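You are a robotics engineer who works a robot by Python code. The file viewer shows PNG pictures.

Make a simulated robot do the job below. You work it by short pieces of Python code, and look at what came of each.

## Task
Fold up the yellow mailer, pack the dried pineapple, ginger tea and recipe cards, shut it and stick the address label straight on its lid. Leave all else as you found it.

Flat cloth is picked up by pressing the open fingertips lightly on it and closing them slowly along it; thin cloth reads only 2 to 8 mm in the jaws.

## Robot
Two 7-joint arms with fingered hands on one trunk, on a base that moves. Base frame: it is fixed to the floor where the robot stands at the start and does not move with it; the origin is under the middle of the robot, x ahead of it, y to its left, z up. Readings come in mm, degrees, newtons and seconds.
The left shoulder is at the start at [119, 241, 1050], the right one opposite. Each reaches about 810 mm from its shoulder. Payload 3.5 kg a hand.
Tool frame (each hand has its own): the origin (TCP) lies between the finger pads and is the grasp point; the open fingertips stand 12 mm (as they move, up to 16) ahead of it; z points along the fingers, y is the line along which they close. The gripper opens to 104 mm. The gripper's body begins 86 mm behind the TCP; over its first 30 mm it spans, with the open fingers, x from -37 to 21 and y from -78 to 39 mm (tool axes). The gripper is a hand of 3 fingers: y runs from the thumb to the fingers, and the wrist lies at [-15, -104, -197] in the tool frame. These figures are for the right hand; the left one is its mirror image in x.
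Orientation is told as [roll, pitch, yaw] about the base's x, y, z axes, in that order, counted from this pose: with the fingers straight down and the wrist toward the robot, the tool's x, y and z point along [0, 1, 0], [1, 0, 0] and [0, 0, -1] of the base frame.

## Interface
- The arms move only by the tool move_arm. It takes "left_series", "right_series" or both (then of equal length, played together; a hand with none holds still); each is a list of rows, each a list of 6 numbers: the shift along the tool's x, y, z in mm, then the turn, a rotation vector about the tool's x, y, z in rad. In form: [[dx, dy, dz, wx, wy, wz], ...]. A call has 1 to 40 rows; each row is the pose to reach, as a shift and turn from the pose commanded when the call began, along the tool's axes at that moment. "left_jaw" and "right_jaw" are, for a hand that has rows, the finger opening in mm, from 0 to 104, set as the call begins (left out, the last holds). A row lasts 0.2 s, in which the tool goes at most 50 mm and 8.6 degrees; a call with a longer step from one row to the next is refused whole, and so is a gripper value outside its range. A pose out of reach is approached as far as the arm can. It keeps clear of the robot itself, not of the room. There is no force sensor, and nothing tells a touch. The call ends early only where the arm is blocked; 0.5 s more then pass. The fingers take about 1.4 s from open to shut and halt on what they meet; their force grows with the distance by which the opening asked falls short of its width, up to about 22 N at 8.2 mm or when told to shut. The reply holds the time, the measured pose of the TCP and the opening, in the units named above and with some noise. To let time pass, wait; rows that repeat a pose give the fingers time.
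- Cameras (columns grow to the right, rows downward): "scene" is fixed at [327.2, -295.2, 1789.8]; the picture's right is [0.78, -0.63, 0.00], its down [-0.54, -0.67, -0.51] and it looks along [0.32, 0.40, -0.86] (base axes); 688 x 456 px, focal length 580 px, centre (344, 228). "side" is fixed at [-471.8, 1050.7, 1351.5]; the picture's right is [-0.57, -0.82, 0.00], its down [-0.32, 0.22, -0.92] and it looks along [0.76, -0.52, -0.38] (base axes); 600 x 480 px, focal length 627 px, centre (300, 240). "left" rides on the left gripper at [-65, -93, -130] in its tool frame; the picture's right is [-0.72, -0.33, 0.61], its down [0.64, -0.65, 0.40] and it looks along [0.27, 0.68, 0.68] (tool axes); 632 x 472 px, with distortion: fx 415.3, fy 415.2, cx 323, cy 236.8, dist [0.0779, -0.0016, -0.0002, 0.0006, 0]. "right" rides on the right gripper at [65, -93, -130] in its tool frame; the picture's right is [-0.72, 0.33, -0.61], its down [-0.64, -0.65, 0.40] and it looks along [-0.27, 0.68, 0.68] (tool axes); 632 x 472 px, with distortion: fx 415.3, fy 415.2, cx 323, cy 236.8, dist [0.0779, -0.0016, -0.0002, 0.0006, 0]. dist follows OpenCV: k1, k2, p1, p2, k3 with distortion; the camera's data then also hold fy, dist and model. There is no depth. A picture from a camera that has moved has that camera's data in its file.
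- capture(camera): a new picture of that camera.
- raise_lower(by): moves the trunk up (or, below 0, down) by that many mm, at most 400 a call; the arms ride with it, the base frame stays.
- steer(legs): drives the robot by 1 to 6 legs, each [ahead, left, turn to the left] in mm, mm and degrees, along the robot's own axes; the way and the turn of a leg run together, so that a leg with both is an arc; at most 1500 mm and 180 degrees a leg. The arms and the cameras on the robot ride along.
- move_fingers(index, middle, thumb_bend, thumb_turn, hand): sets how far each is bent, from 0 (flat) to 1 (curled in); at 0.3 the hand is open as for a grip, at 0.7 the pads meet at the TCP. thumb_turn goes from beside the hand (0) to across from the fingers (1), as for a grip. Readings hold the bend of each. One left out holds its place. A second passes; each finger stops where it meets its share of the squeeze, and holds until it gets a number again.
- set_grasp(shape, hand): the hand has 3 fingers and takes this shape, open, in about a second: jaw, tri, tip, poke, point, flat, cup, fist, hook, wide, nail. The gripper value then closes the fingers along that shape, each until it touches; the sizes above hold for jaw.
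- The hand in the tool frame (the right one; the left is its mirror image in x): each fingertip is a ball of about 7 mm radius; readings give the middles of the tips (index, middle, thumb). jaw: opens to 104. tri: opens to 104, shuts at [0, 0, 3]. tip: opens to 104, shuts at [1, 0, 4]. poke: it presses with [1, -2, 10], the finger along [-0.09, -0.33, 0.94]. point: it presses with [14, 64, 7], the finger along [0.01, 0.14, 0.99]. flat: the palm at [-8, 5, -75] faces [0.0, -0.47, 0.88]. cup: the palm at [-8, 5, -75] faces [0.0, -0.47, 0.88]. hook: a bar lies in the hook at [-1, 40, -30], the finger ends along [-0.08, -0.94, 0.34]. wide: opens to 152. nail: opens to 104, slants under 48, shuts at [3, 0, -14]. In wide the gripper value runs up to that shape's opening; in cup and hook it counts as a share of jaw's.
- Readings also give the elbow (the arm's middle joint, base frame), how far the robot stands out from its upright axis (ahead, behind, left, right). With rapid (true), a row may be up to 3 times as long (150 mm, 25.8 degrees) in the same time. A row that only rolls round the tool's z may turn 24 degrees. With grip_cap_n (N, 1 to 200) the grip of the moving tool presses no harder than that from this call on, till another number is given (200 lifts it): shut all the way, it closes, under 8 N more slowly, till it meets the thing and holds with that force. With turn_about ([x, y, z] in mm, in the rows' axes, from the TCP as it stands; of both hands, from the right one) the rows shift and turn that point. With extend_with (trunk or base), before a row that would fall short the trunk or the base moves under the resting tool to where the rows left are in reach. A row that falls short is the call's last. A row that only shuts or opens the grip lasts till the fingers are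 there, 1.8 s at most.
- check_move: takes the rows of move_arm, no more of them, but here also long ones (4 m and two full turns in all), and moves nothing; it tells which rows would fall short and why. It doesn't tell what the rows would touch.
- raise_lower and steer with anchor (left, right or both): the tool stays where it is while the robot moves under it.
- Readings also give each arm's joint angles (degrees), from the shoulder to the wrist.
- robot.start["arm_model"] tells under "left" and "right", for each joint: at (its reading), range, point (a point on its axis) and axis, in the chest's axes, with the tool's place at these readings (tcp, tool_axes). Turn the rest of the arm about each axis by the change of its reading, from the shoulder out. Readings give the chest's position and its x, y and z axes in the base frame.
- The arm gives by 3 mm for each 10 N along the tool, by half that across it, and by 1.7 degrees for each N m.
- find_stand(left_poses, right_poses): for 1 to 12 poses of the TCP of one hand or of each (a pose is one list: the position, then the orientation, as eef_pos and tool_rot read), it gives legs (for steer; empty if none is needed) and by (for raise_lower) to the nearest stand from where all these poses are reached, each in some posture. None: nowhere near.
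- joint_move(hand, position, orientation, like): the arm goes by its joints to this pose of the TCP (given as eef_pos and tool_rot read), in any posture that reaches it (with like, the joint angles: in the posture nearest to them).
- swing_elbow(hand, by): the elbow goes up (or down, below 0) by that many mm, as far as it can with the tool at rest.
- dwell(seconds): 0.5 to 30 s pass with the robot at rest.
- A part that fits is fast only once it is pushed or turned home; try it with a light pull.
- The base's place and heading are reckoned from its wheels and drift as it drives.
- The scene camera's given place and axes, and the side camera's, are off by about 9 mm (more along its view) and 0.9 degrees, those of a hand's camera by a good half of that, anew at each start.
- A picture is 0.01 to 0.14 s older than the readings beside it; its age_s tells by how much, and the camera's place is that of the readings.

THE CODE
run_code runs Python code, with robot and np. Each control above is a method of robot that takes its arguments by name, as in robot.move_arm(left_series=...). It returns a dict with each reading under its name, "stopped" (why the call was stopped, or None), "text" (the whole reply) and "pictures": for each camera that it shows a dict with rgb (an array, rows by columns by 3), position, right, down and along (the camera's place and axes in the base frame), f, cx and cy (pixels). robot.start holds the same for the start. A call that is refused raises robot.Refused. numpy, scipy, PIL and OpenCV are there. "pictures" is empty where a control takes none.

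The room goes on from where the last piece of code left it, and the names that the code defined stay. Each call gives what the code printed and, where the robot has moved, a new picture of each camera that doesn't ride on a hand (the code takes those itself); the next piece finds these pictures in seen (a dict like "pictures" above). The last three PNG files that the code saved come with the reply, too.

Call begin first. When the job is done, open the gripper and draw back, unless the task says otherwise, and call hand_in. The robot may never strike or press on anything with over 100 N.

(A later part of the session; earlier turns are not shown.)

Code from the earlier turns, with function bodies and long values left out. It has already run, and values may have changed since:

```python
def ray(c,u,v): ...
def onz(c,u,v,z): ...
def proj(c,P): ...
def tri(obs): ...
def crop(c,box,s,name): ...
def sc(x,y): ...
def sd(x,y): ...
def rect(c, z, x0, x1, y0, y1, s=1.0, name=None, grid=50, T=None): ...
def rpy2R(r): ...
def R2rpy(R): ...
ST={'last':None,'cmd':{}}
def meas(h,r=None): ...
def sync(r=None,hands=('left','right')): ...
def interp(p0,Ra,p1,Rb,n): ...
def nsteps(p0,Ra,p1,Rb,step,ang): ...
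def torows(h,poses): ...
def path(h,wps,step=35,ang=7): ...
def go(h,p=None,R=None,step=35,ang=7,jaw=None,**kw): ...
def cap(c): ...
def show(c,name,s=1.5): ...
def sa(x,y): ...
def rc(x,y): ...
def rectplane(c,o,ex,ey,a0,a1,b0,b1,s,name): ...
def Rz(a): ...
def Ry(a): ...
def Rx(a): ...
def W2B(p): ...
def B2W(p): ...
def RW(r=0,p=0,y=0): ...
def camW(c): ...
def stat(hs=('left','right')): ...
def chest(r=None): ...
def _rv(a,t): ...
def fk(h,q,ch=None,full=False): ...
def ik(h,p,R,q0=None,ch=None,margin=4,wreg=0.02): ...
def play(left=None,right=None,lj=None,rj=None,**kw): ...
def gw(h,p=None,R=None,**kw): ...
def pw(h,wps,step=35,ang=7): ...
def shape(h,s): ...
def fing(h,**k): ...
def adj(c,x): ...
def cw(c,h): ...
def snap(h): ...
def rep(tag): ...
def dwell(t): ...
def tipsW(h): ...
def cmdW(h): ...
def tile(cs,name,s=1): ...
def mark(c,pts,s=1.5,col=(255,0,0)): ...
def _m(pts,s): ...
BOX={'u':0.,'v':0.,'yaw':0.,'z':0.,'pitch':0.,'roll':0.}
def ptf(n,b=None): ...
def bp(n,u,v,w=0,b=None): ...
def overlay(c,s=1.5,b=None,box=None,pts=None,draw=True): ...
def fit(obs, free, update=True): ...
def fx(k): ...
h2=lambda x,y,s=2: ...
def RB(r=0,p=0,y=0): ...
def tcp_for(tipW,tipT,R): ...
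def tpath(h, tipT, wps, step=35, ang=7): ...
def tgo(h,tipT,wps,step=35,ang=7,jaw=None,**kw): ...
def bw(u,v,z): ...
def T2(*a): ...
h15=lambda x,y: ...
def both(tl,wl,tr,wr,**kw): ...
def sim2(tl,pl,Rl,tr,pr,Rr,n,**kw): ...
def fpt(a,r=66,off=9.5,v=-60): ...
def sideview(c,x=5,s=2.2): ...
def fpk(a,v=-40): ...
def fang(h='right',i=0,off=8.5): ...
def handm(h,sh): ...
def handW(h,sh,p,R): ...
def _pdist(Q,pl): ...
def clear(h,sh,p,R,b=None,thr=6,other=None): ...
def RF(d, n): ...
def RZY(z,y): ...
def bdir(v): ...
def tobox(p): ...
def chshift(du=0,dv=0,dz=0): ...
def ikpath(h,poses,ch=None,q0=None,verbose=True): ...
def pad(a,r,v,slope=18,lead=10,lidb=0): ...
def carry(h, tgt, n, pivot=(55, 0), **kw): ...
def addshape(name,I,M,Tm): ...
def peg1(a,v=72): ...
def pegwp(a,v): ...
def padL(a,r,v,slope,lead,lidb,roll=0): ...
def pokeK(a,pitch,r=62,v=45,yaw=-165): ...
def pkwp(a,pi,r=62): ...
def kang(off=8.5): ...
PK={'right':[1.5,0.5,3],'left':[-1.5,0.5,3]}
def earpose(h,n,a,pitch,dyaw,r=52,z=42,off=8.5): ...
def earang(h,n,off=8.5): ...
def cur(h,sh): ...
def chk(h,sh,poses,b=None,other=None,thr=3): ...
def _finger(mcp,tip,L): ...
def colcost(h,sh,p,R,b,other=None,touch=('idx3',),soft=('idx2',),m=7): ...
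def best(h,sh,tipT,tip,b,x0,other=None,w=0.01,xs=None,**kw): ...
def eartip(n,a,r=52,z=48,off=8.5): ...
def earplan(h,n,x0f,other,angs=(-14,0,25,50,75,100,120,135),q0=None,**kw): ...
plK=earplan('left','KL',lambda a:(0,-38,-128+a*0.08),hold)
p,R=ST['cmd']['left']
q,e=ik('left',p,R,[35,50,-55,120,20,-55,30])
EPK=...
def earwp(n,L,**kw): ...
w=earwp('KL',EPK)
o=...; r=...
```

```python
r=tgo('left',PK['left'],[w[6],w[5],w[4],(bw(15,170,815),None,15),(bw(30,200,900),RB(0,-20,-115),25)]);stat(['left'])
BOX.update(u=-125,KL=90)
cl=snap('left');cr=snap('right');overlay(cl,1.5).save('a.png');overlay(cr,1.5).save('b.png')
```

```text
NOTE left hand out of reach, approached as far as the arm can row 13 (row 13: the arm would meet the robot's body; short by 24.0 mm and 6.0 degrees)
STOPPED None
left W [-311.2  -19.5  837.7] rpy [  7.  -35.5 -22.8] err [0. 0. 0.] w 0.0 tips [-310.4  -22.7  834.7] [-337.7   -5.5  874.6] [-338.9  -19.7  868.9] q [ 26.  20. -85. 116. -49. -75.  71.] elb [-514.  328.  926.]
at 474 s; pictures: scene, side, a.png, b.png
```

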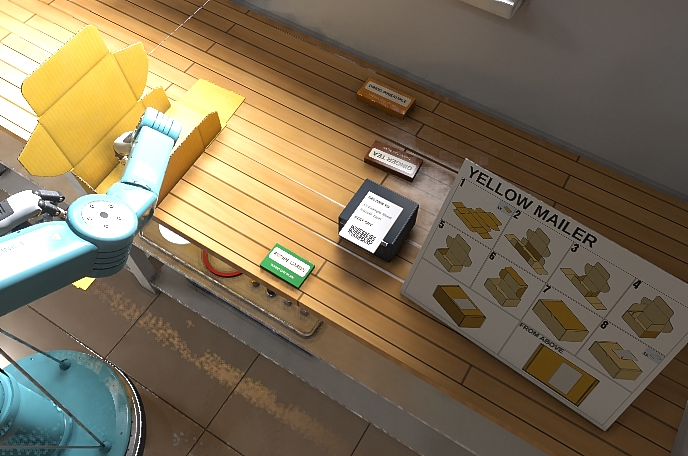

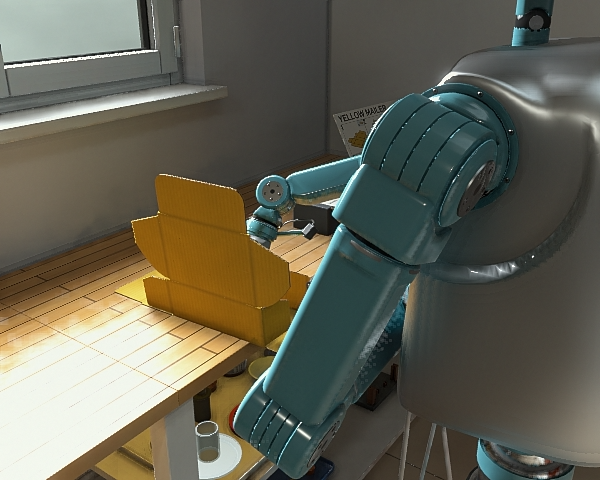

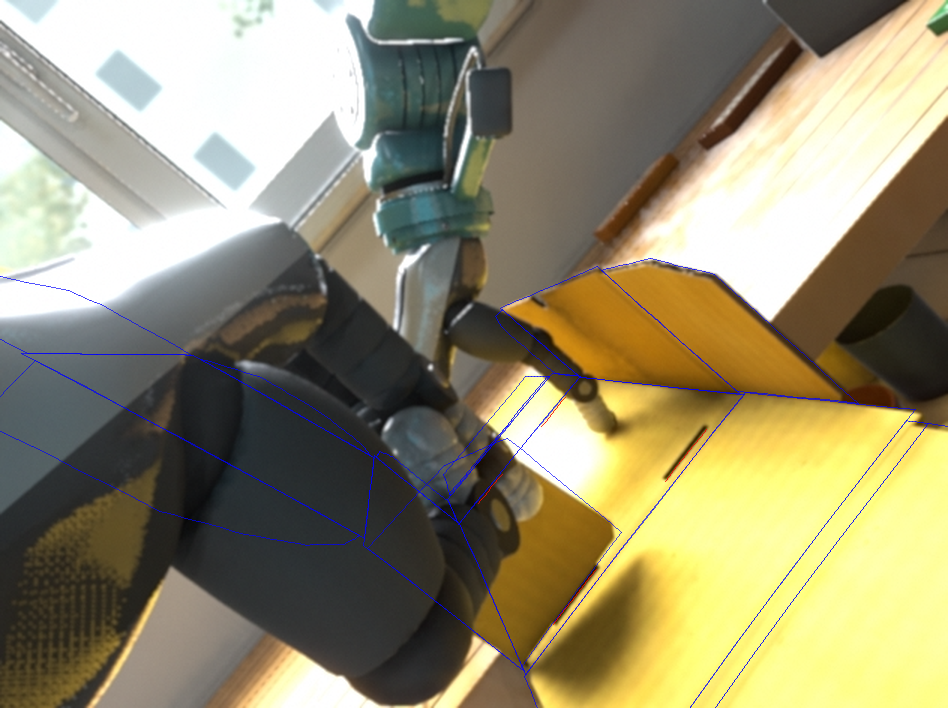

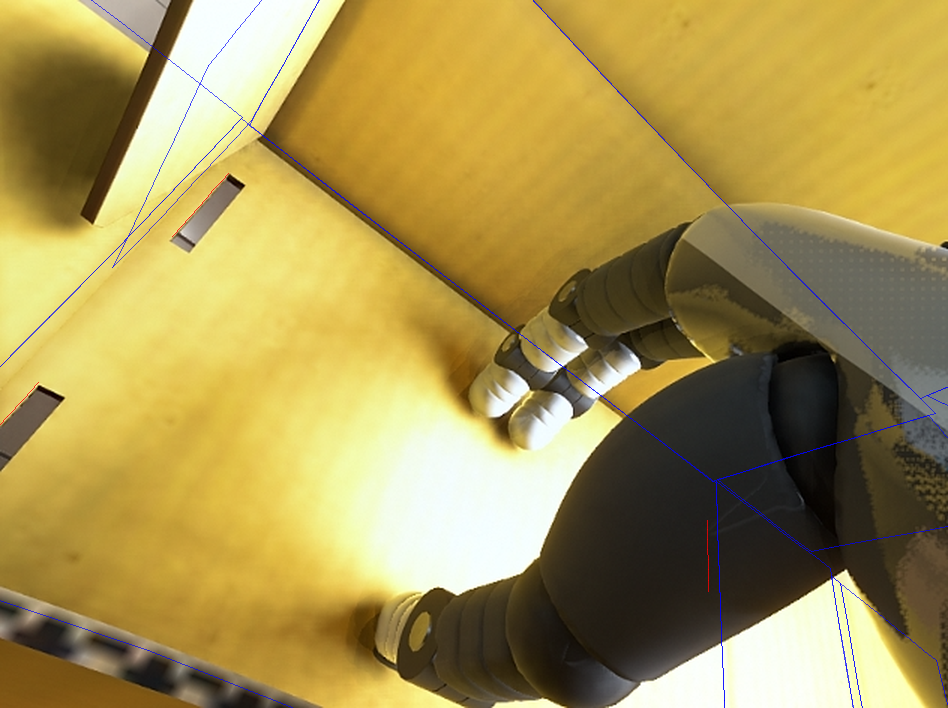

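```python
fit([(cr,('B',37,104),h15(207,213)),(cr,('KL',75,174),h15(88,220)),(cl,('B',-37,104),h15(686,452)),(cl,('KL',75,174),h15(612,540)),(cl,('FL',-134,174),h15(716,275))],['u','v','KL','K'])
BOX['KL']=80
w=earwp('KL',[(70,(10,-40,-118)),(100,(18,-40,-114)),(118,(25,-40,-110)),(132,(30,-40,-108)),(140,(33,-40,-106)),(147,(36,-40,-104))])
r=tgo('left',PK['left'],[(w[0][0],w[0][1],15)]+w[1:]);stat();print(earang('left','KL'))
BOX['KL']=146;o=[overlay(snap('left'),1),overlay(snap('right'),1)]
r=tgo('left',PK['left'],w[-2::-1]+[(bw(25,165,815),RB(10,-30,-118),15)])
BOX['KL']=95;cl=snap('left');cr=snap('right');o+=[overlay(cl,1),overlay(cr,1)];tile(o,'a.png')
```

```text
{'u': -123.1, 'v': -28.8, 'KL': 81.2, 'K': 84.5} res [ 1.7 -3.6 -2.2  1.1 -1.8  2.1  1.1 -6.8 -3.2  0.4]
left W [-197.2    7.1  814.4] rpy [ 36.3 -39.7 -10.2] err [ 0.   0.3 -0.7] w 0.0 tips [-195.     6.5  811.7] [-229.8   -8.2  845.4] [-223.   -17.9  835.6] q [ 35.  -5. -81.  71. -56. -94.  72.] elb [-474.  199.  944.]
right W [-134.9  -28.8  773.5] rpy [-0.3 -0.2 85.5] err [-0.3  3.6  2.5] w 56.8 tips [-139.6    6.6  769.3] [-120.9    5.5  770.2] [-137.4  -63.9  771. ] q [ 67.  12. -78.  47. 100. -54. -67.] elb [-357. -262. 1060.]
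151.02164419482168
at 481 s; pictures: scene, side, a.png
```

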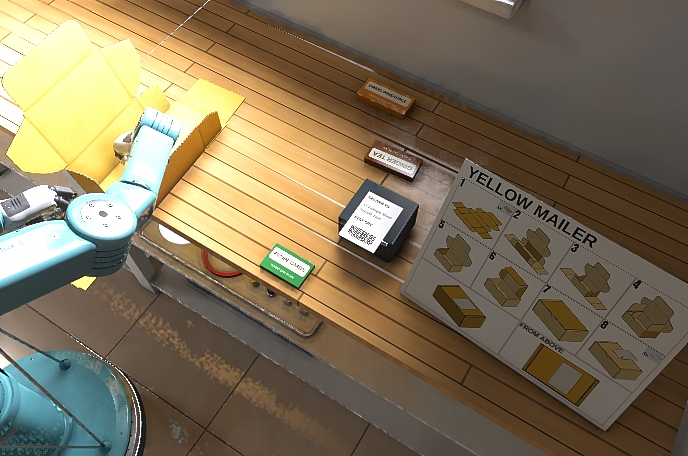

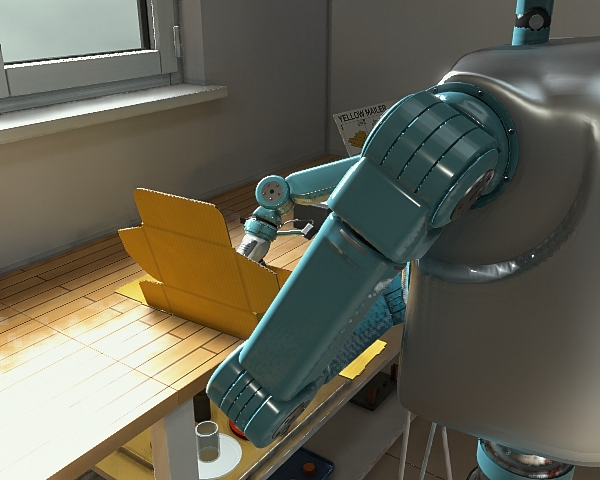

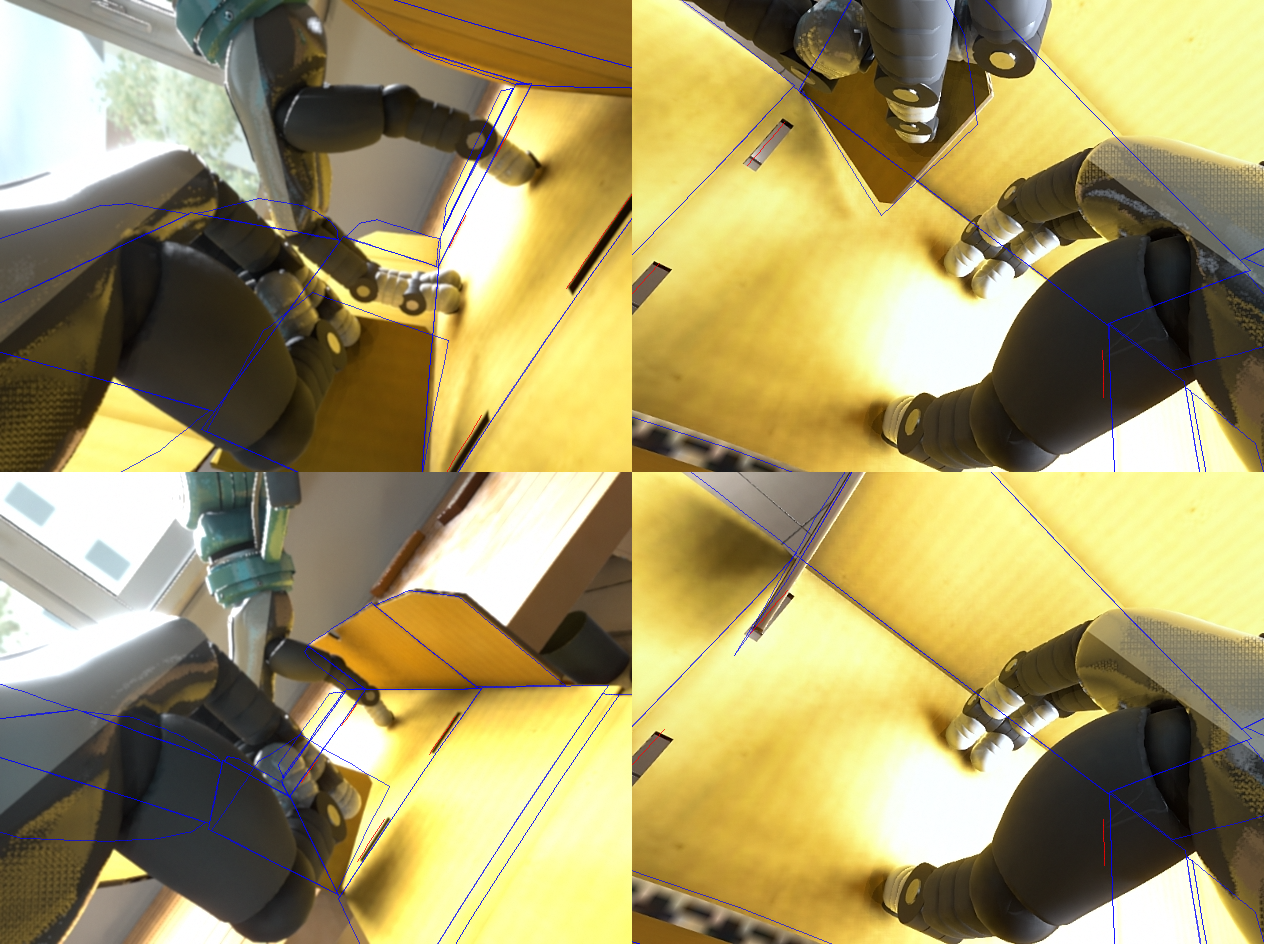

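```python
BOX.update(K=76,Ld=-8,KL=96)
cs_=fx('scene');cd_=fx('side')
overlay(cs_,3.5,box=(0,0,260,260)).save('a.png');overlay(cd_,3.5,box=(90,160,350,380)).save('b.png');overlay(cr,1.5).save('c.png')
```

```text
at 481 s; pictures: a.png, b.png, c.png
```

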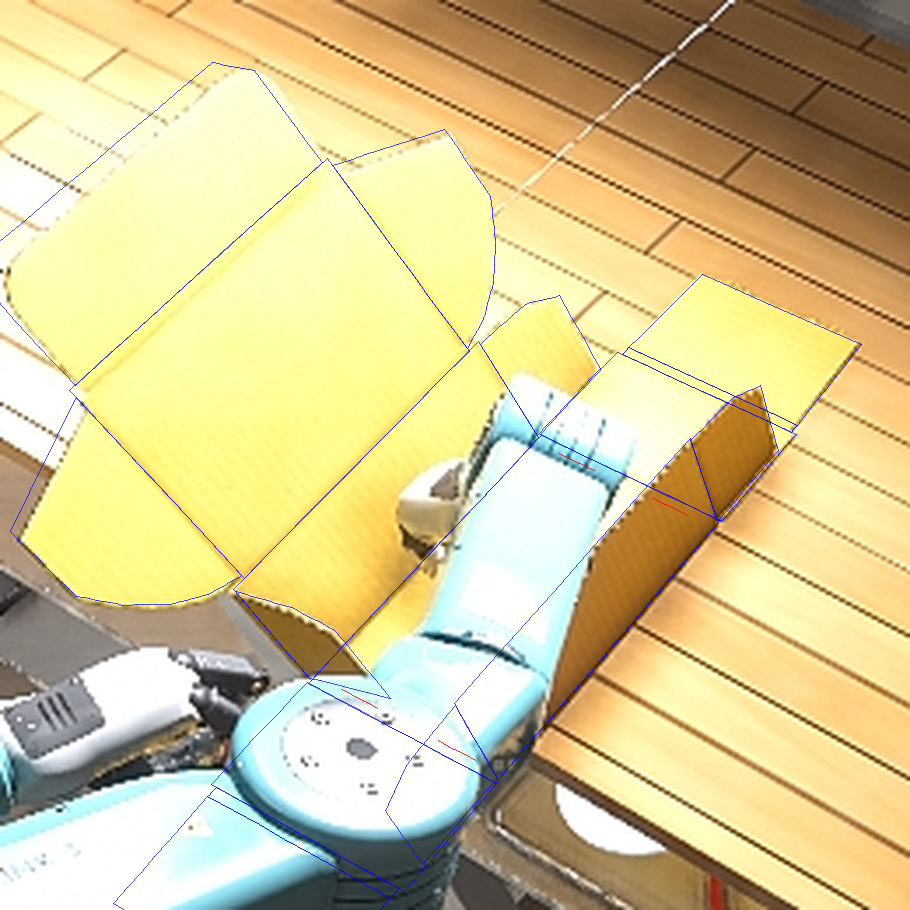

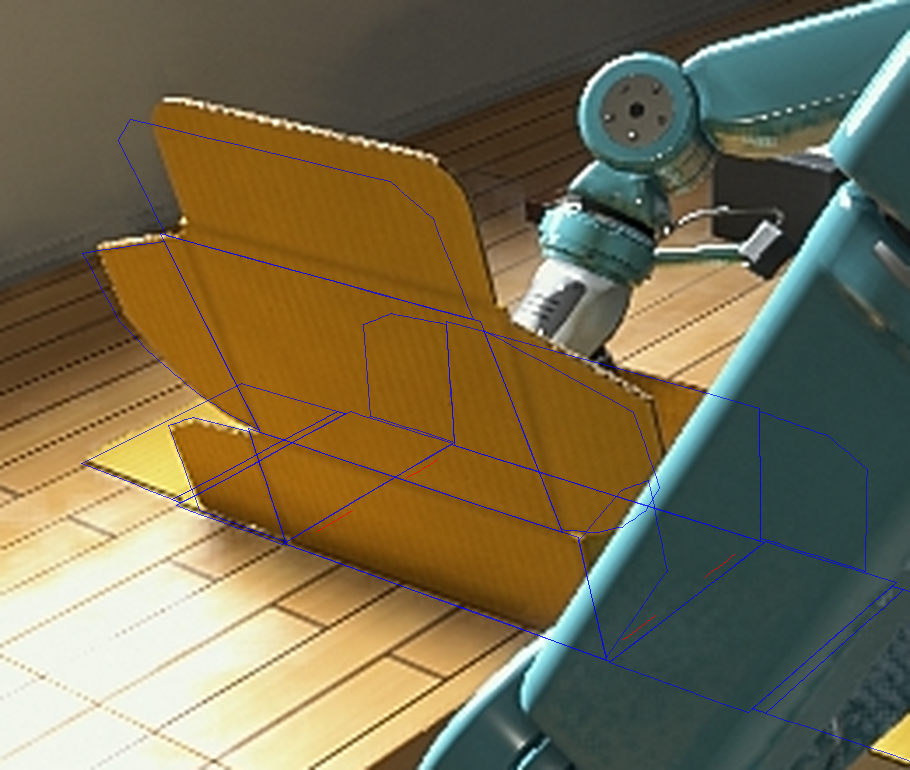

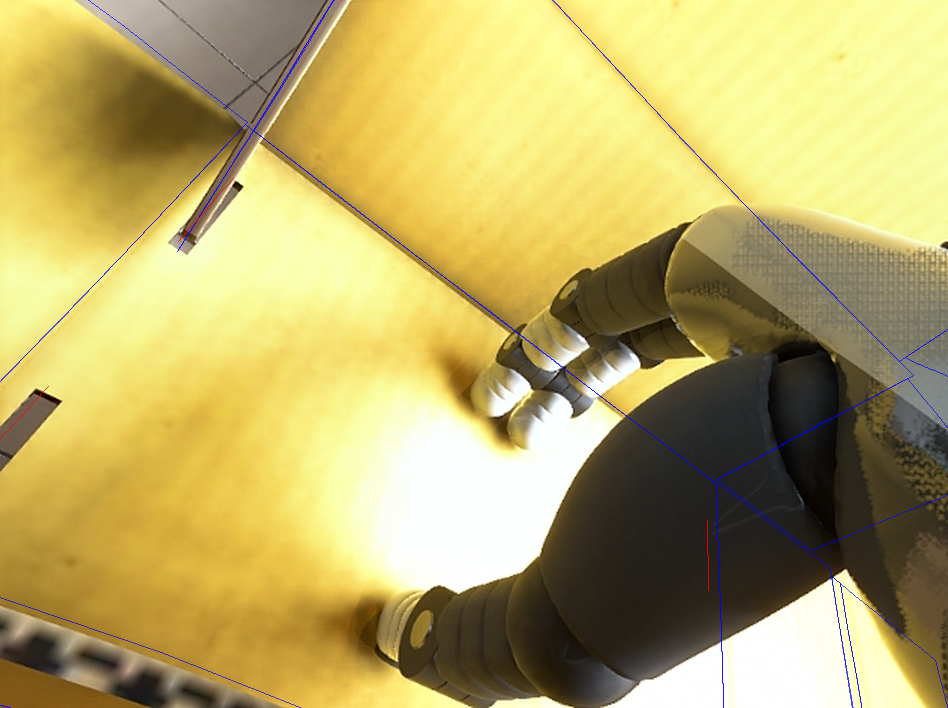

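```python
BOX.update(K=76,Ld=-5,T=8,KL=96)
s_=tpath('left',PK['left'],[(bw(40,190,825),RB(5,-25,-122),15),(bw(130,215,840),RB(0,-20,-125),20),(bw(330,200,900),RB(0,-10,-120))]);chk('left','poke',s_,other=cur('right',56))
r=play(left=s_);stat(['left'])
gw('right',cmdW('right')+[0,0,12],step=4)
play(right=pw('right',[(bw(-3,5,870),None,20),(bw(-71,-30,875),RB(0,0,0),20)]));gw('right',jaw=40)
gw('right',bw(-71,-30,814),step=15);gw('right',jaw=0);dwell(0.5);stat(['right'])
carry('right',(-100,-5,45),14,pivot=(15,0));stat(['right'])
overlay(fx('scene'),1.5,box=(0,0,400,300)).save('b.png')
carry('right',(-95,5,-6),14,pivot=(15,0));stat(['right'])
overlay(fx('scene'),1.5,box=(0,0,400,300)).save('c.png')
```

```text
NOTE left hand out of reach, approached as far as the arm can row 10 (row 10: joint 4 at its end (1 is at the shoulder); short by 11.0 mm and 1.0 degrees)
STOPPED None
left W [-344.3  144.8  858.7] rpy [  0.  -17.2 -29.8] err [0. 0. 0.] w 0.0 tips [-344.7  142.4  856.1] [-354.4  160.3  902.5] [-360.   146.9  897.3] q [ 40.  62. -86. 144. -14. -58.  72.] elb [-518.  510. 1068.]
NOTE right hand out of reach, approached as far as the arm can row 4 (row 4: the arm is stretched; short by 5.0 mm and 0.0 degrees)
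STOPPED None
right W [-89.3 -96.2 830. ] rpy [ 0.   0.  93.7] err [0.  0.  0.4] w 0.0 tips [-94.8 -91.6 825.9] [-79.  -90.3 825.8] [ -89.7 -102.7  827.2] q [ 78.   2. -70.  11. 106. -75. -96.] elb [-335. -212. 1114.]
right W [-129.7  -74.6  830.7] rpy [-0.1 -0.1 45.1] err [-1.2  0.3  1.1] w 0.0 tips [-130.2  -68.5  826. ] [-118.5  -76.6  826.4] [-133.1  -79.9  828. ] q [ 73.  31. -87.  84.  62. -42.  12.] elb [-377. -363. 1093.]
right W [-168.   -17.2  831.1] rpy [ 0.1  0.4 -5.8] err [-0.7 -0.3  1.5] w 0.0 tips [-163.6  -13.   826.4] [-163.3  -28.7  826.9] [-174.3  -17.9  828.4] q [ 63.  15. -80.  93.  21. -84.  81.] elb [-379. -284. 1038.]
at 498 s; pictures: scene, side, b.png, c.png
```

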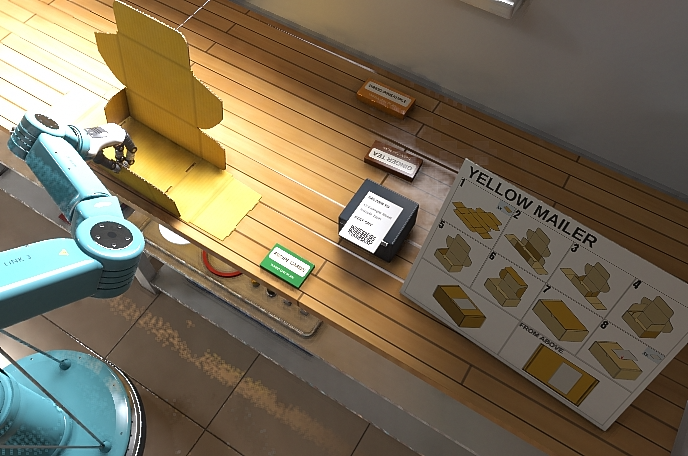

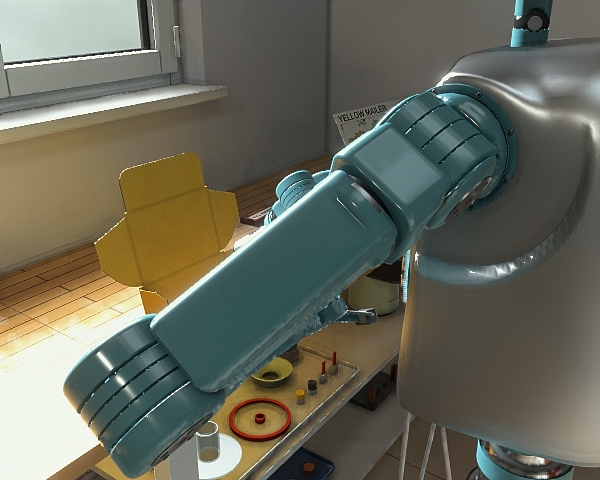

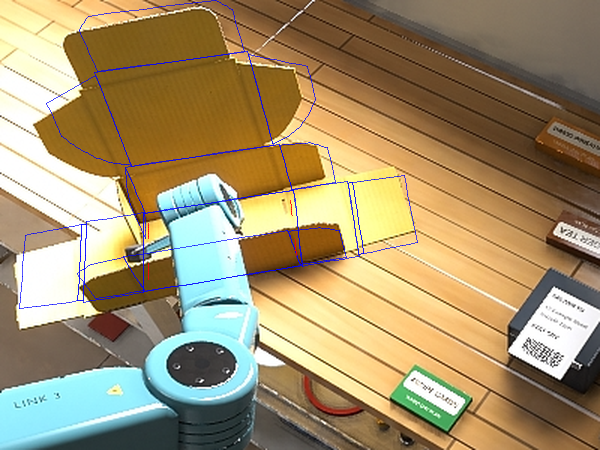

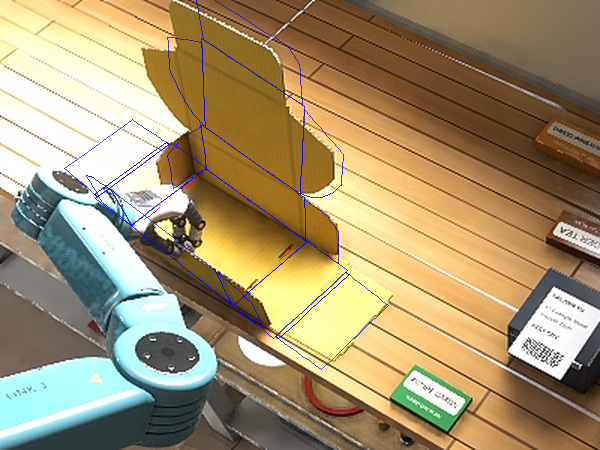

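```python
src16='''
_play=play
class Bad(Exception): pass
def play(*a,ok=False,**k):
    r=_play(*a,**k)
    if r['bad'] and not ok: stat();raise Bad('move fell short or was stopped')
    return r
'''
exec(src16);open('lib.py','a').write(src16)
gw('right',None,RW(0,0,-1));gw('right',jaw=40)
play(right=pw('right',[(cmdW('right')+[0,0,70],None,15),([-170,-230,930],RW(0,0,30))]),left=pw('left',[([-270,230,900],RW(0,-10,-30)),([-170,300,930],RW(0,0,-35))]))
r=robot.steer(legs=[[70,0,0]]);sync(r)
r=robot.raise_lower(by=-70);sync(r);print(B2W(r['robot x, y, heading']),B2W(r['chest position']),r['chest axes'])
shape('left','jaw');dwell(2)
play(right=pw('right',[([-170,-230,930],RW(0,0,30))]),left=pw('left',[([-170,250,930],RW(0,0,-35))]));stat()
BOX.update(u=-97,v=8,yaw=-2,K=80)
cl=snap('left');cr=snap('right');overlay(cl,1.5).save('a.png');overlay(cr,1.5).save('b.png')
```

```text
[-612.2   16.2   17.3] [-544.9   13.9 1137.6] [[0.9381, 0.2906, -0.1883], [-0.2958, 0.9552, 0.0], [0.1799, 0.0557, 0.9821]]
left W [-170.6  251.6  927.9] rpy [  0.1   0.3 -35.1] err [-0.6  1.6 -2.1] w 96.3 tips [-127.   214.1  923.9] [-115.9  227.2  923.5] [-220.4  286.6  927.4] q [ 58.  73. -44. 134.  71. -66.  23.] elb [-422.  535. 1078.]
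right W [-169.4 -229.2  930.3] rpy [ 0.1  0.  29.9] err [0.6 0.8 0.3] w 36.7 tips [-149.6 -210.4  925.9] [-140.5 -225.1  926.2] [-194.  -243.1  926.8] q [ 56.  68. -41. 132.  67. -72.  26.] elb [-429. -500. 1056.]
at 512 s; pictures: scene, side, a.png, b.png
```

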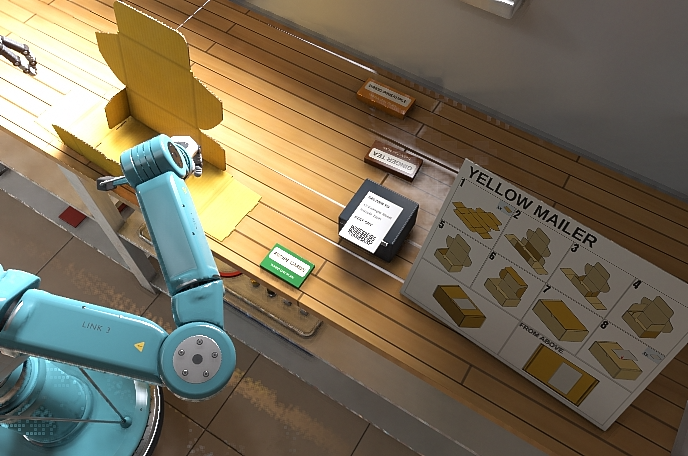

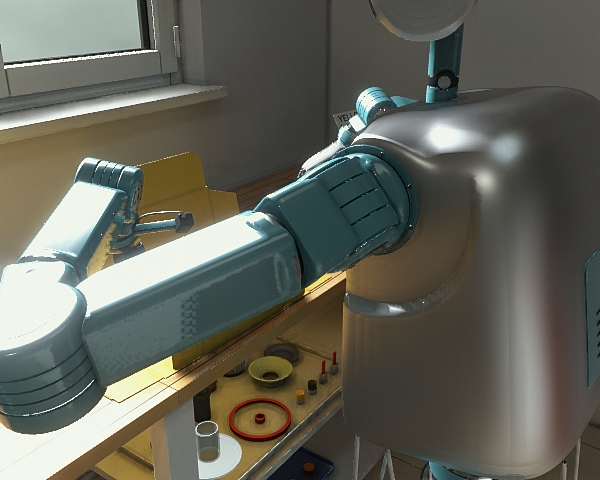

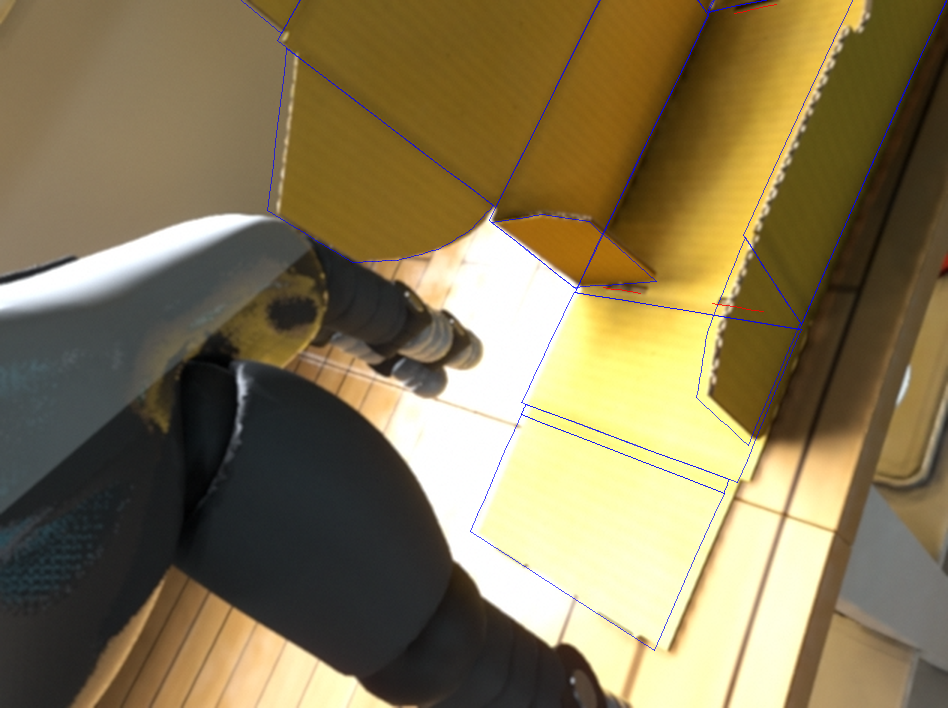

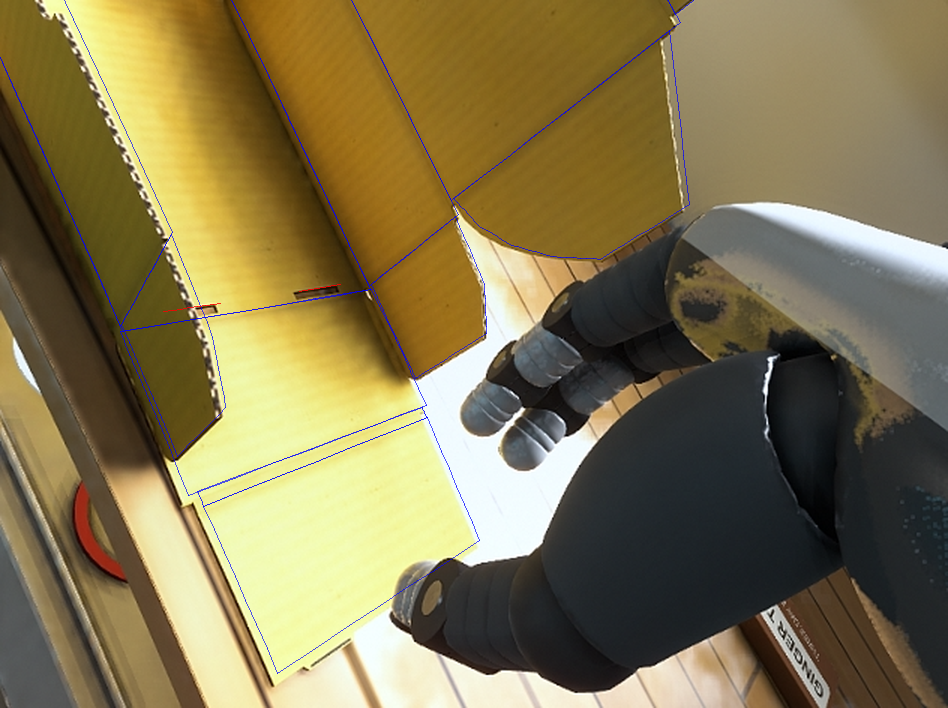

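```python
fit([(cl,('IL',-65,277.5),h15(668,650)),(cl,('SL',-72,192),h15(750,481)),(cl,('FL',-134,174),h15(710,394)),(cl,('F',-152,11),h15(847,29)),(cl,('K',153,101),h15(497,208)),(cl,('DL',259,172),h15(279,213)),(cr,('IR',-65,-277.5),h15(273,685)),(cr,('SR',-72,-192),h15(184,504)),(cr,('B',37,-104),h15(316,292)),(cr,('F',-152,-108),h15(165,240)),(cr,('FR',-134,-174),h15(219,417)),(cr,('KR',134,-174),h15(484,337)),(cr,('DR',259,-172),h15(683,209)),(cr,('K',153,-101),h15(455,205))],['u','v','yaw','F','K','Ld'])
gw('right',jaw=104);shape('right','poke');dwell(2.5);print(ST['last']['right_fingertips'])
gw('left',bw(-71,50,890),RB(0,0,0),jaw=36);gw('left',bw(-71,50,820),step=15);gw('left',jaw=0);dwell(0.5);gw('left',bw(-71,50,817),step=2);stat(['left'])
hold=cur('left',2)
A=(-14,0,25,50,75,100,120,135,147)
plF=earplan('right','FR',lambda a:(0,-35,45+a*0.35),hold,angs=A,z=38,r=54)
plK=earplan('right','KR',lambda a:(0,-38,122-a*0.2),hold,angs=A,z=38,r=54)
```

```text
{'u': -101.4, 'v': 6.0, 'yaw': -1.8, 'F': 91.1, 'K': 77.5, 'Ld': 4.0} res [-0.8  1.7  0.4  0.6 -0.6  0.9  1.7 -2.7 -0.1 -0.3 -0.7 -4.3  0.  -0.7
 -1.2 -0.2  0.  -0.3  1.  -1.2  1.  -0.9  1.5 -0.   0.2 -1.4 -0.6  0.7]
[[2.3, -0.3, 3.3], [-8.3, -3.0, -47.7], [5.7, -3.4, -41.4]]
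left W [-171.1   58.8  817.2] rpy [ 0.2  0.  -1.6] err [-0.2  0.6  0.2] w 0.0 tips [-166.2   50.7  814.4] [-164.6   70.5  813.7] [-177.7   57.8  814.3] q [  62.   25.  -76.  123.   20. -102.   80.] elb [-295.  351.  958.]
FR -14 [ -3. -38.  39.] 0 {} [-12.  45. -17. 129.  27. -14.   2.] 0
FR 0 [-13. -53.  34.] 9 {'FR': ('idx3', 0)} [-19.  26. -13. 122.  16.   4.  -9.] 0
FR 25 [ -9. -49.  42.] 5 {'FR': ('idx3', 0)} [ -6.  43. -22. 118.  24.   3.   0.] 0
FR 50 [ -5. -45.  51.] 4 {'FR': ('idx3', 0)} [ 20.  58. -47. 112.  26.   8.  16.] 0
FR 75 [ -1. -43.  62.] 3 {'FR': ('idx3', 0)} [ 51.  59. -77. 100.  11.  20.  42.] 0
FR 100 [  3. -45.  72.] 3 {'FR': ('idx3', 0)} [ 63.  51. -88.  87.   2.  37.  56.] 0
FR 120 [  6. -46.  82.] 3 {'FR': ('idx3', 0)} [ 68.  43. -93.  75.  -2.  51.  62.] 0
FR 135 [  7. -47.  89.] 3 {'FR': ('idx3', 0)} [ 70.  37. -94.  66.  -4.  62.  64.] 0
FR 147 [ 10. -46.  95.] 3 {'FR': ('idx3', 0)} [ 73.  31. -97.  58.  -6.  71.  67.] 0
KR -14 [  2. -40. 125.] 0 {} [  79.   13.  -69.   11.  129. -103. -123.] 91
KR 0 [ 13. -53. 128.] 8 {'KR': ('idx2', -1)} [  79.   13.  -78.   11.  141. -111. -119.] 128
KR 25 [ 10. -52. 123.] 4 {'KR': ('idx2', 0)} [  77.   14.  -75.   11.  142. -111. -118.] 96
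KR 50 [  4. -51. 115.] 3 {'KR': ('idx3', 0)} [  73.   15.  -68.   11.  143. -108. -118.] 54
KR 75 [ -1. -53. 107.] 3 {'KR': ('idx3', 0)} [  70.   15.  -61.   11.  144. -105. -118.] 20
KR 100 [ -6. -53. 100.] 4 {'KR': ('idx3', 0)} [  60.   24.  -56.   36.  148.  -88. -115.] 0
KR 120 [-10. -53.  95.] 4 {'KR': ('idx3', 0)} [  53.   30.  -53.   55.  149.  -70. -114.] 0
KR 135 [-13. -52.  90.] 4 {'KR': ('idx3', 0)} [  48.   32.  -51.   66.  148.  -57. -115.] 0
KR 147 [-18. -50.  90.] 6 {'KR': ('idx3', 0)} [  46.   33.  -51.   71.  146.  -49. -116.] 0
at 527 s; pictures: scene, side
```

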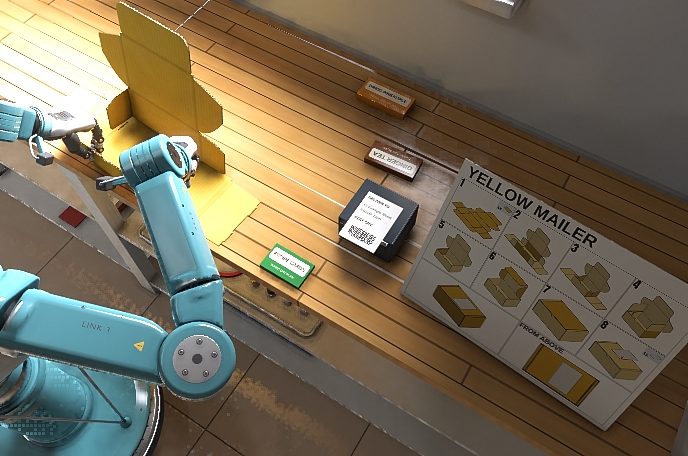

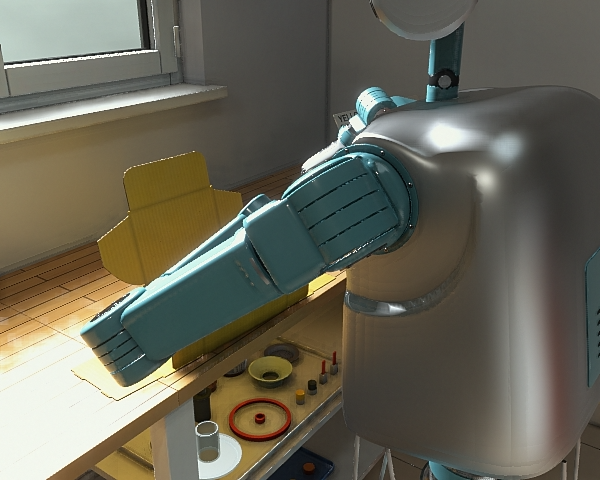

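```python
gw('left',bw(-71,50,815),step=2)
EPF=[(-16,(-5,-42,39)),(0,(-10,-46,38)),(25,(-9,-46,43)),(50,(-5,-45,51)),(75,(-1,-43,62)),(100,(3,-45,72)),(120,(6,-46,82)),(135,(7,-47,89)),(146,(10,-46,95))]
w=earwp('FR',EPF,z=38,r=54)
s_=tpath('right',PK['right'],[(bw(-110,-190,900),w[0][1]),(bw(-105,-170,820),None,25),(w[0][0],None,12)]);chk('right','poke',s_,other=hold)
play(right=s_)
tgo('right',PK['right'],w[1:6]);stat();print(earang('right','FR'))
BOX['FR']=100;o=[overlay(snap('left'),1),overlay(snap('right'),1)]
tgo('right',PK['right'],w[6:]);stat();print(earang('right','FR'))
BOX['FR']=146;o+=[overlay(snap('left'),1),overlay(snap('right'),1)];tile(o,'a.png')
tgo('right',PK['right'],w[-2:3:-1]+[(bw(-30,-170,820),None,15),(bw(-30,-200,880),RB(0,-15,60),20)])
BOX['FR']=95;cr=snap('right');overlay(cr,1.5).save('b.png')
```

```text
NOTE right hand out of reach, approached as far as the arm can row 3 (row 3: joint 4 at its end (1 is at the shoulder); short by 3.0 mm and 1.0 degrees)
STOPPED None
left W [-170.6   58.9  817. ] rpy [ 0.1  0.  -1.6] err [0.2 0.7 2. ] w 0.0 tips [-165.7   50.7  814.2] [-164.7   69.1  814.1] [-177.2   57.9  814.1] q [  61.   25.  -76.  123.   19. -101.   80.] elb [-295.  348.  958.]
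right W [-188.4 -209.8  918.4] rpy [ -0.8 -16.9  32.1] err [0. 0. 0.] w 0.0 tips [-189.  -207.5  915.1] [-198.6 -225.1  963.3] [-204.7 -212.5  956.9] q [ 37.  81. -39. 144.  44. -43.  39.] elb [-488. -525. 1087.]
Traceback (most recent call last):
  File "code75", line 6, in <module>
    play(right=s_)
    ~~~~^^^^^^^^^^
Bad: move fell short or was stopped
at 528 s; pictures: scene, side
```

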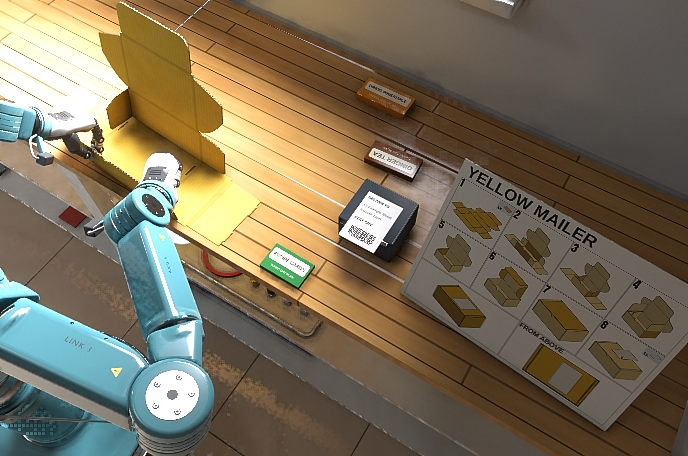

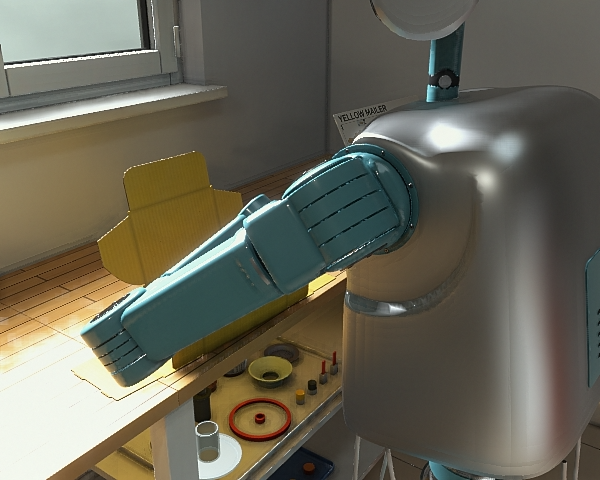

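```python
src17='''
def ikchk(h,poses,every=2):
    q=None;worst=0
    for k,(p,R) in enumerate(poses):
        if k%every and k<len(poses)-1: continue
        q,e=ik(h,p,R,q,margin=2)
        if e>1: print('  IK',h,k,round(e),q.round())
        worst=max(worst,e)
    return worst
def safe(h,sh,poses,other=None,b=None,thr=2,run=True,**kw):
    chk(h,sh,poses,b,other,thr)
    if ikchk(h,poses)>3: raise Bad('ik')
    if run: return play(**{h:poses},**kw)
'''
exec(src17);open('lib.py','a').write(src17)
EPF=[(-16,(-10,-42,62)),(0,(-14,-46,62)),(25,(-12,-46,62)),(50,(-7,-45,64)),(75,(-1,-43,68)),(100,(3,-45,75)),(120,(6,-46,82)),(135,(7,-47,89)),(146,(10,-46,95))]
w=earwp('FR',EPF,z=38,r=54)
for (a,x),(t,R,_) in zip(EPF,w):
    b=dict(BOX);b['FR']=max(a,0);print(a,clear('right','poke',tcp_for(t,PK['right'],R),R,b,2,hold))
BOX['FR']=0
s_=tpath('right',PK['right'],[(bw(-70,-215,890),RB(0,-10,65)),(bw(-100,-205,830),w[0][1]),(bw(-100,-170,805),None,20),(w[0][0],None,12)])
safe('right','poke',s_,hold)
tgo('right',PK['right'],w[1:6]);stat();print(earang('right','FR'))
BOX['FR']=100;o=[overlay(snap('left'),1),overlay(snap('right'),1)]
tgo('right',PK['right'],w[6:]);stat();print(earang('right','FR'))
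BOX['FR']=146;o+=[overlay(snap('left'),1),overlay(snap('right'),1)];tile(o,'a.png')
tgo('right',PK['right'],w[-2:3:-1]+[(bw(-30,-170,820),None,15),(bw(-30,-200,880),RB(0,-15,70),20)])
BOX['FR']=95;cr=snap('right');overlay(cr,1.5).save('b.png')
```

```text
-16 {}
0 {'FR': ('mid1', 0)}
25 {'FR': ('idx3', 0)}
50 {'FR': ('idx3', 0)}
75 {'FR': ('idx3', 0)}
100 {'FR': ('idx3', 0)}
120 {'FR': ('idx3', 0)}
135 {'FR': ('idx3', 0)}
146 {'FR': ('idx3', 0)}
left W [-170.2   57.2  817.1] rpy [ 0.  -0.2 -1.6] err [ 0.7 -1.   2.1] w 0.0 tips [-165.8   51.   813.4] [-164.6   68.   813.8] [-176.8   56.2  814.2] q [  62.   25.  -76.  123.   19. -101.   80.] elb [-294.  350.  958.]
right W [-118.3 -104.1  799.6] rpy [  2.6 -44.9  73.5] err [ 1.2 -0.9 -0.7] w 0.0 tips [-120.7 -100.9  797.9] [-118.3 -141.1  831. ] [-131.  -133.5  826.7] q [ 37.  41. -43.  84. 135. -50. -93.] elb [-412. -414.  926.]
99.42527414836887
left W [-170.    58.4  817.2] rpy [ 0.2  0.  -1.7] err [0.8 0.2 2.2] w 0.0 tips [-165.6   52.1  813.5] [-163.7   69.1  812.6] [-176.7   57.4  814.3] q [  61.   25.  -76.  123.   19. -101.   80.] elb [-293.  352.  958.]
right W [-132.4  -64.1  801.3] rpy [  9.6 -45.8  93.8] err [ 2.1 -1.   0.8] w 0.0 tips [-136.2  -65.7  798.8] [-114.   -97.8  831. ] [-128.9  -96.3  828. ] q [ 53.  26. -51.  57. 133. -80. -95.] elb [-332. -346.  938.]
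141.8253318589234
at 541 s; pictures: scene, side, a.png, b.png
```

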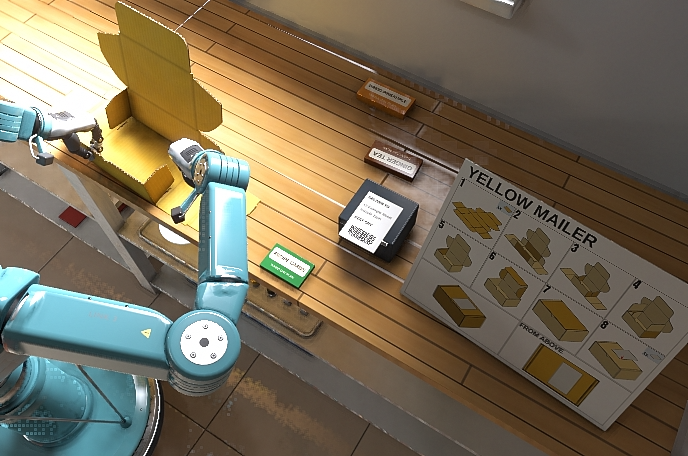

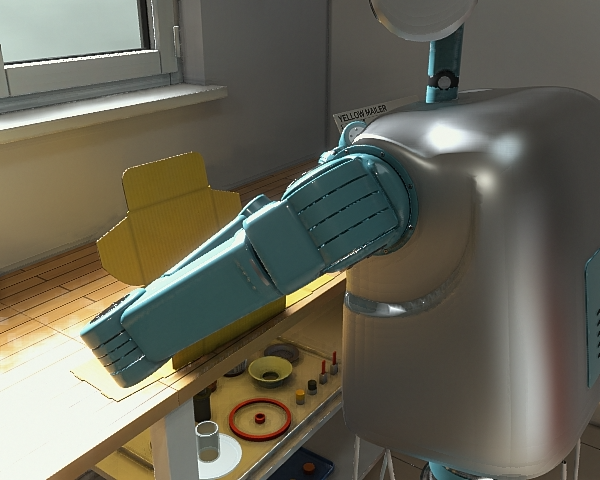

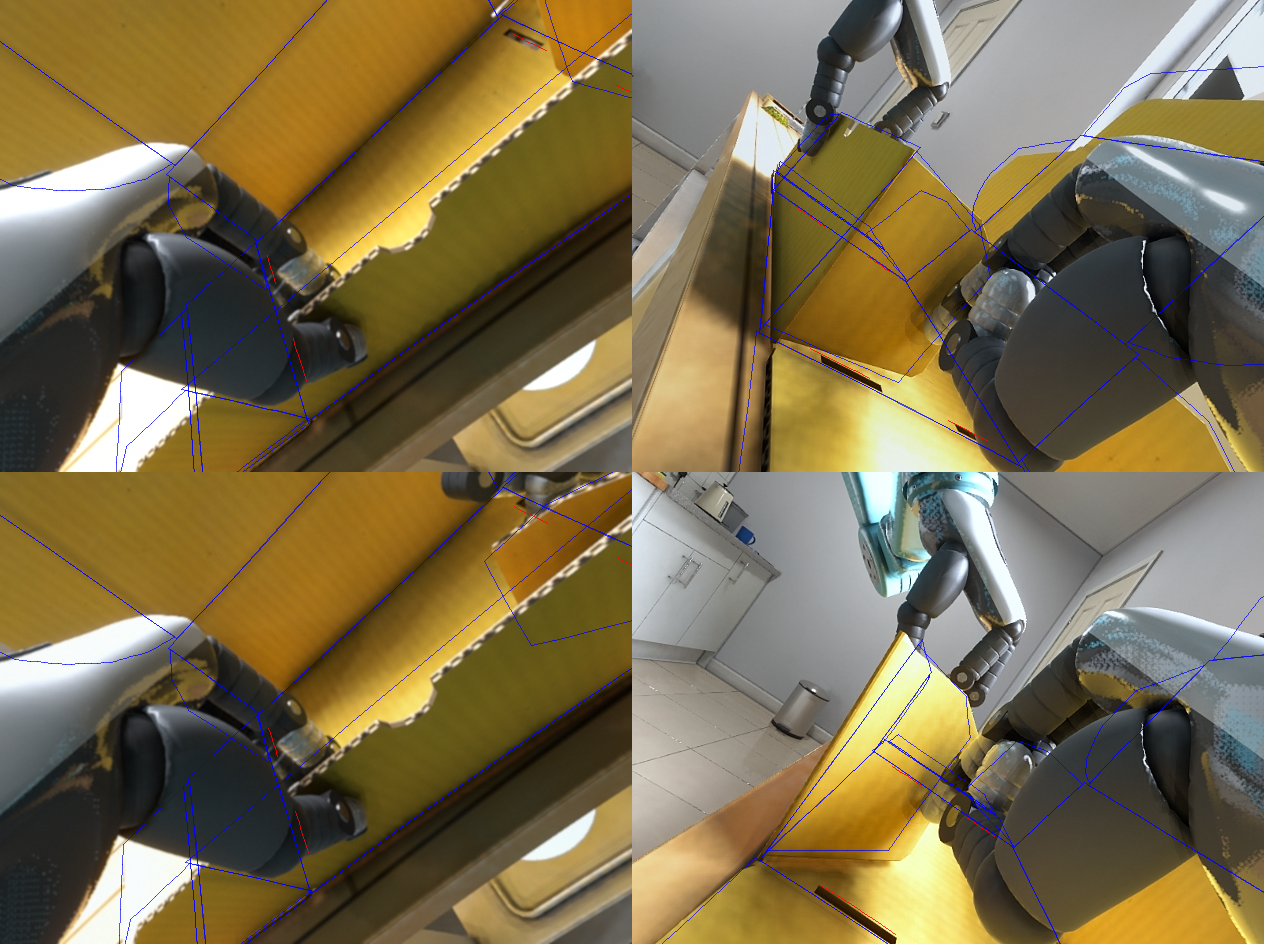

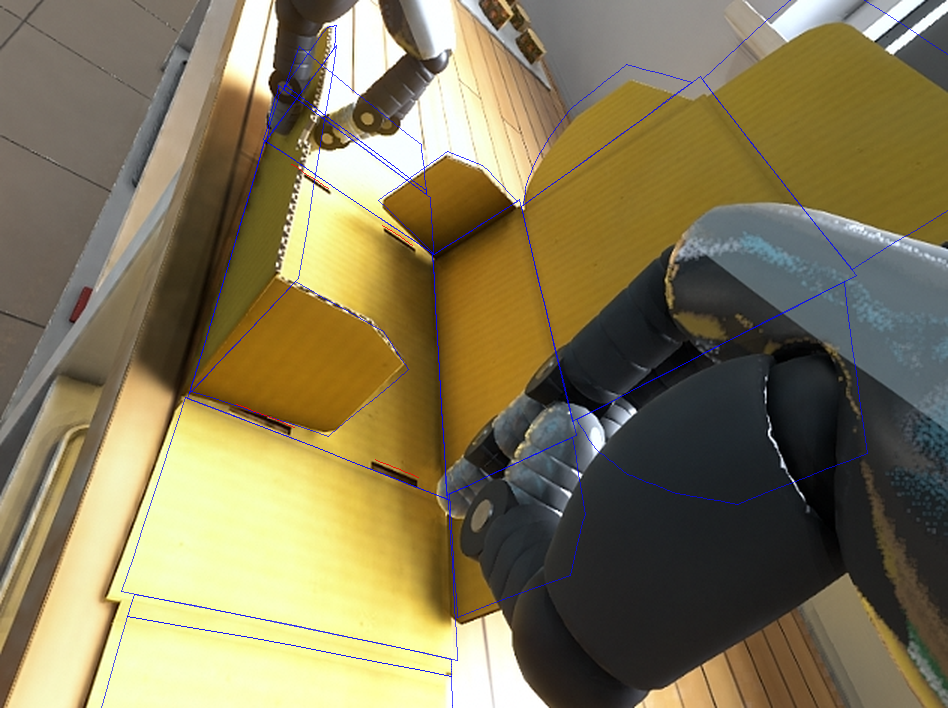

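```python
fit([(cr,('B',37,-104),h15(394,474)),(cr,('SR',-72,-192),h15(106,599)),(cr,('B',-37,104),h15(317,184)),(cr,('B',37,104),h15(399,240)),(cr,('F',-152,-108),h15(278,276)),(cr,('FR',-134,-174),h15(404,362)),(cr,('K',153,101),h15(524,209)),(cr,('Ld',291,97),h15(708,96))],['u','v','yaw','F','FR','K','Ld'])
plK=earplan('right','KR',lambda a:(8-a*0.15,-52,88),hold,angs=(-16,0,25,50,75,100,120,135,146),z=33,r=54)
```

```text
{'u': -101.1, 'v': 1.5, 'yaw': -3.0, 'F': 87.3, 'FR': 97.1, 'K': 79.3, 'Ld': -1.9} res [ 0.3  1.5  0.2  0.2 -2.4 -1.3  1.2  0.9  0.9 -1.6 -0.1  0.  -0.1 -0.
  2.1 -0.9]
KR -16 [ 10. -52.  88.] 0 {} [  69.   18.  -51.   11.  139.  -93. -111.] 47
KR 0 [ 28. -49.  95.] 9 {'KR': ('idx3', 0)} [  72.   17.  -56.   11.  134. -102. -102.] 86
KR 25 [ 18. -53.  92.] 3 {'KR': ('idx3', 0)} [  69.   17.  -50.   11.  134. -103. -107.] 51
KR 50 [ 10. -52.  90.] 2 {'KR': ('idx3', 0)} [  67.   17.  -47.   11.  135. -101. -112.] 13
KR 75 [  3. -52.  89.] 1 {'KR': ('idx3', 0)} [  54.   26.  -43.   42.  138.  -85. -105.] 0
KR 100 [ -2. -52.  88.] 1 {'KR': ('idx3', 0)} [  47.   29.  -41.   57.  138.  -73. -104.] 0
KR 120 [ -7. -53.  87.] 0 {'KR': ('idx3', 0)} [  42.   30.  -39.   65.  137.  -63. -106.] 0
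KR 135 [-13. -51.  84.] 1 {'KR': ('idx3', 0)} [  37.   31.  -37.   75.  135.  -50. -107.] 0
KR 146 [-18. -49.  82.] 1 {'KR': ('idx3', 0)} [  34.   32.  -38.   82.  131.  -40. -107.] 0
at 541 s; pictures: none, as the robot has not moved
```

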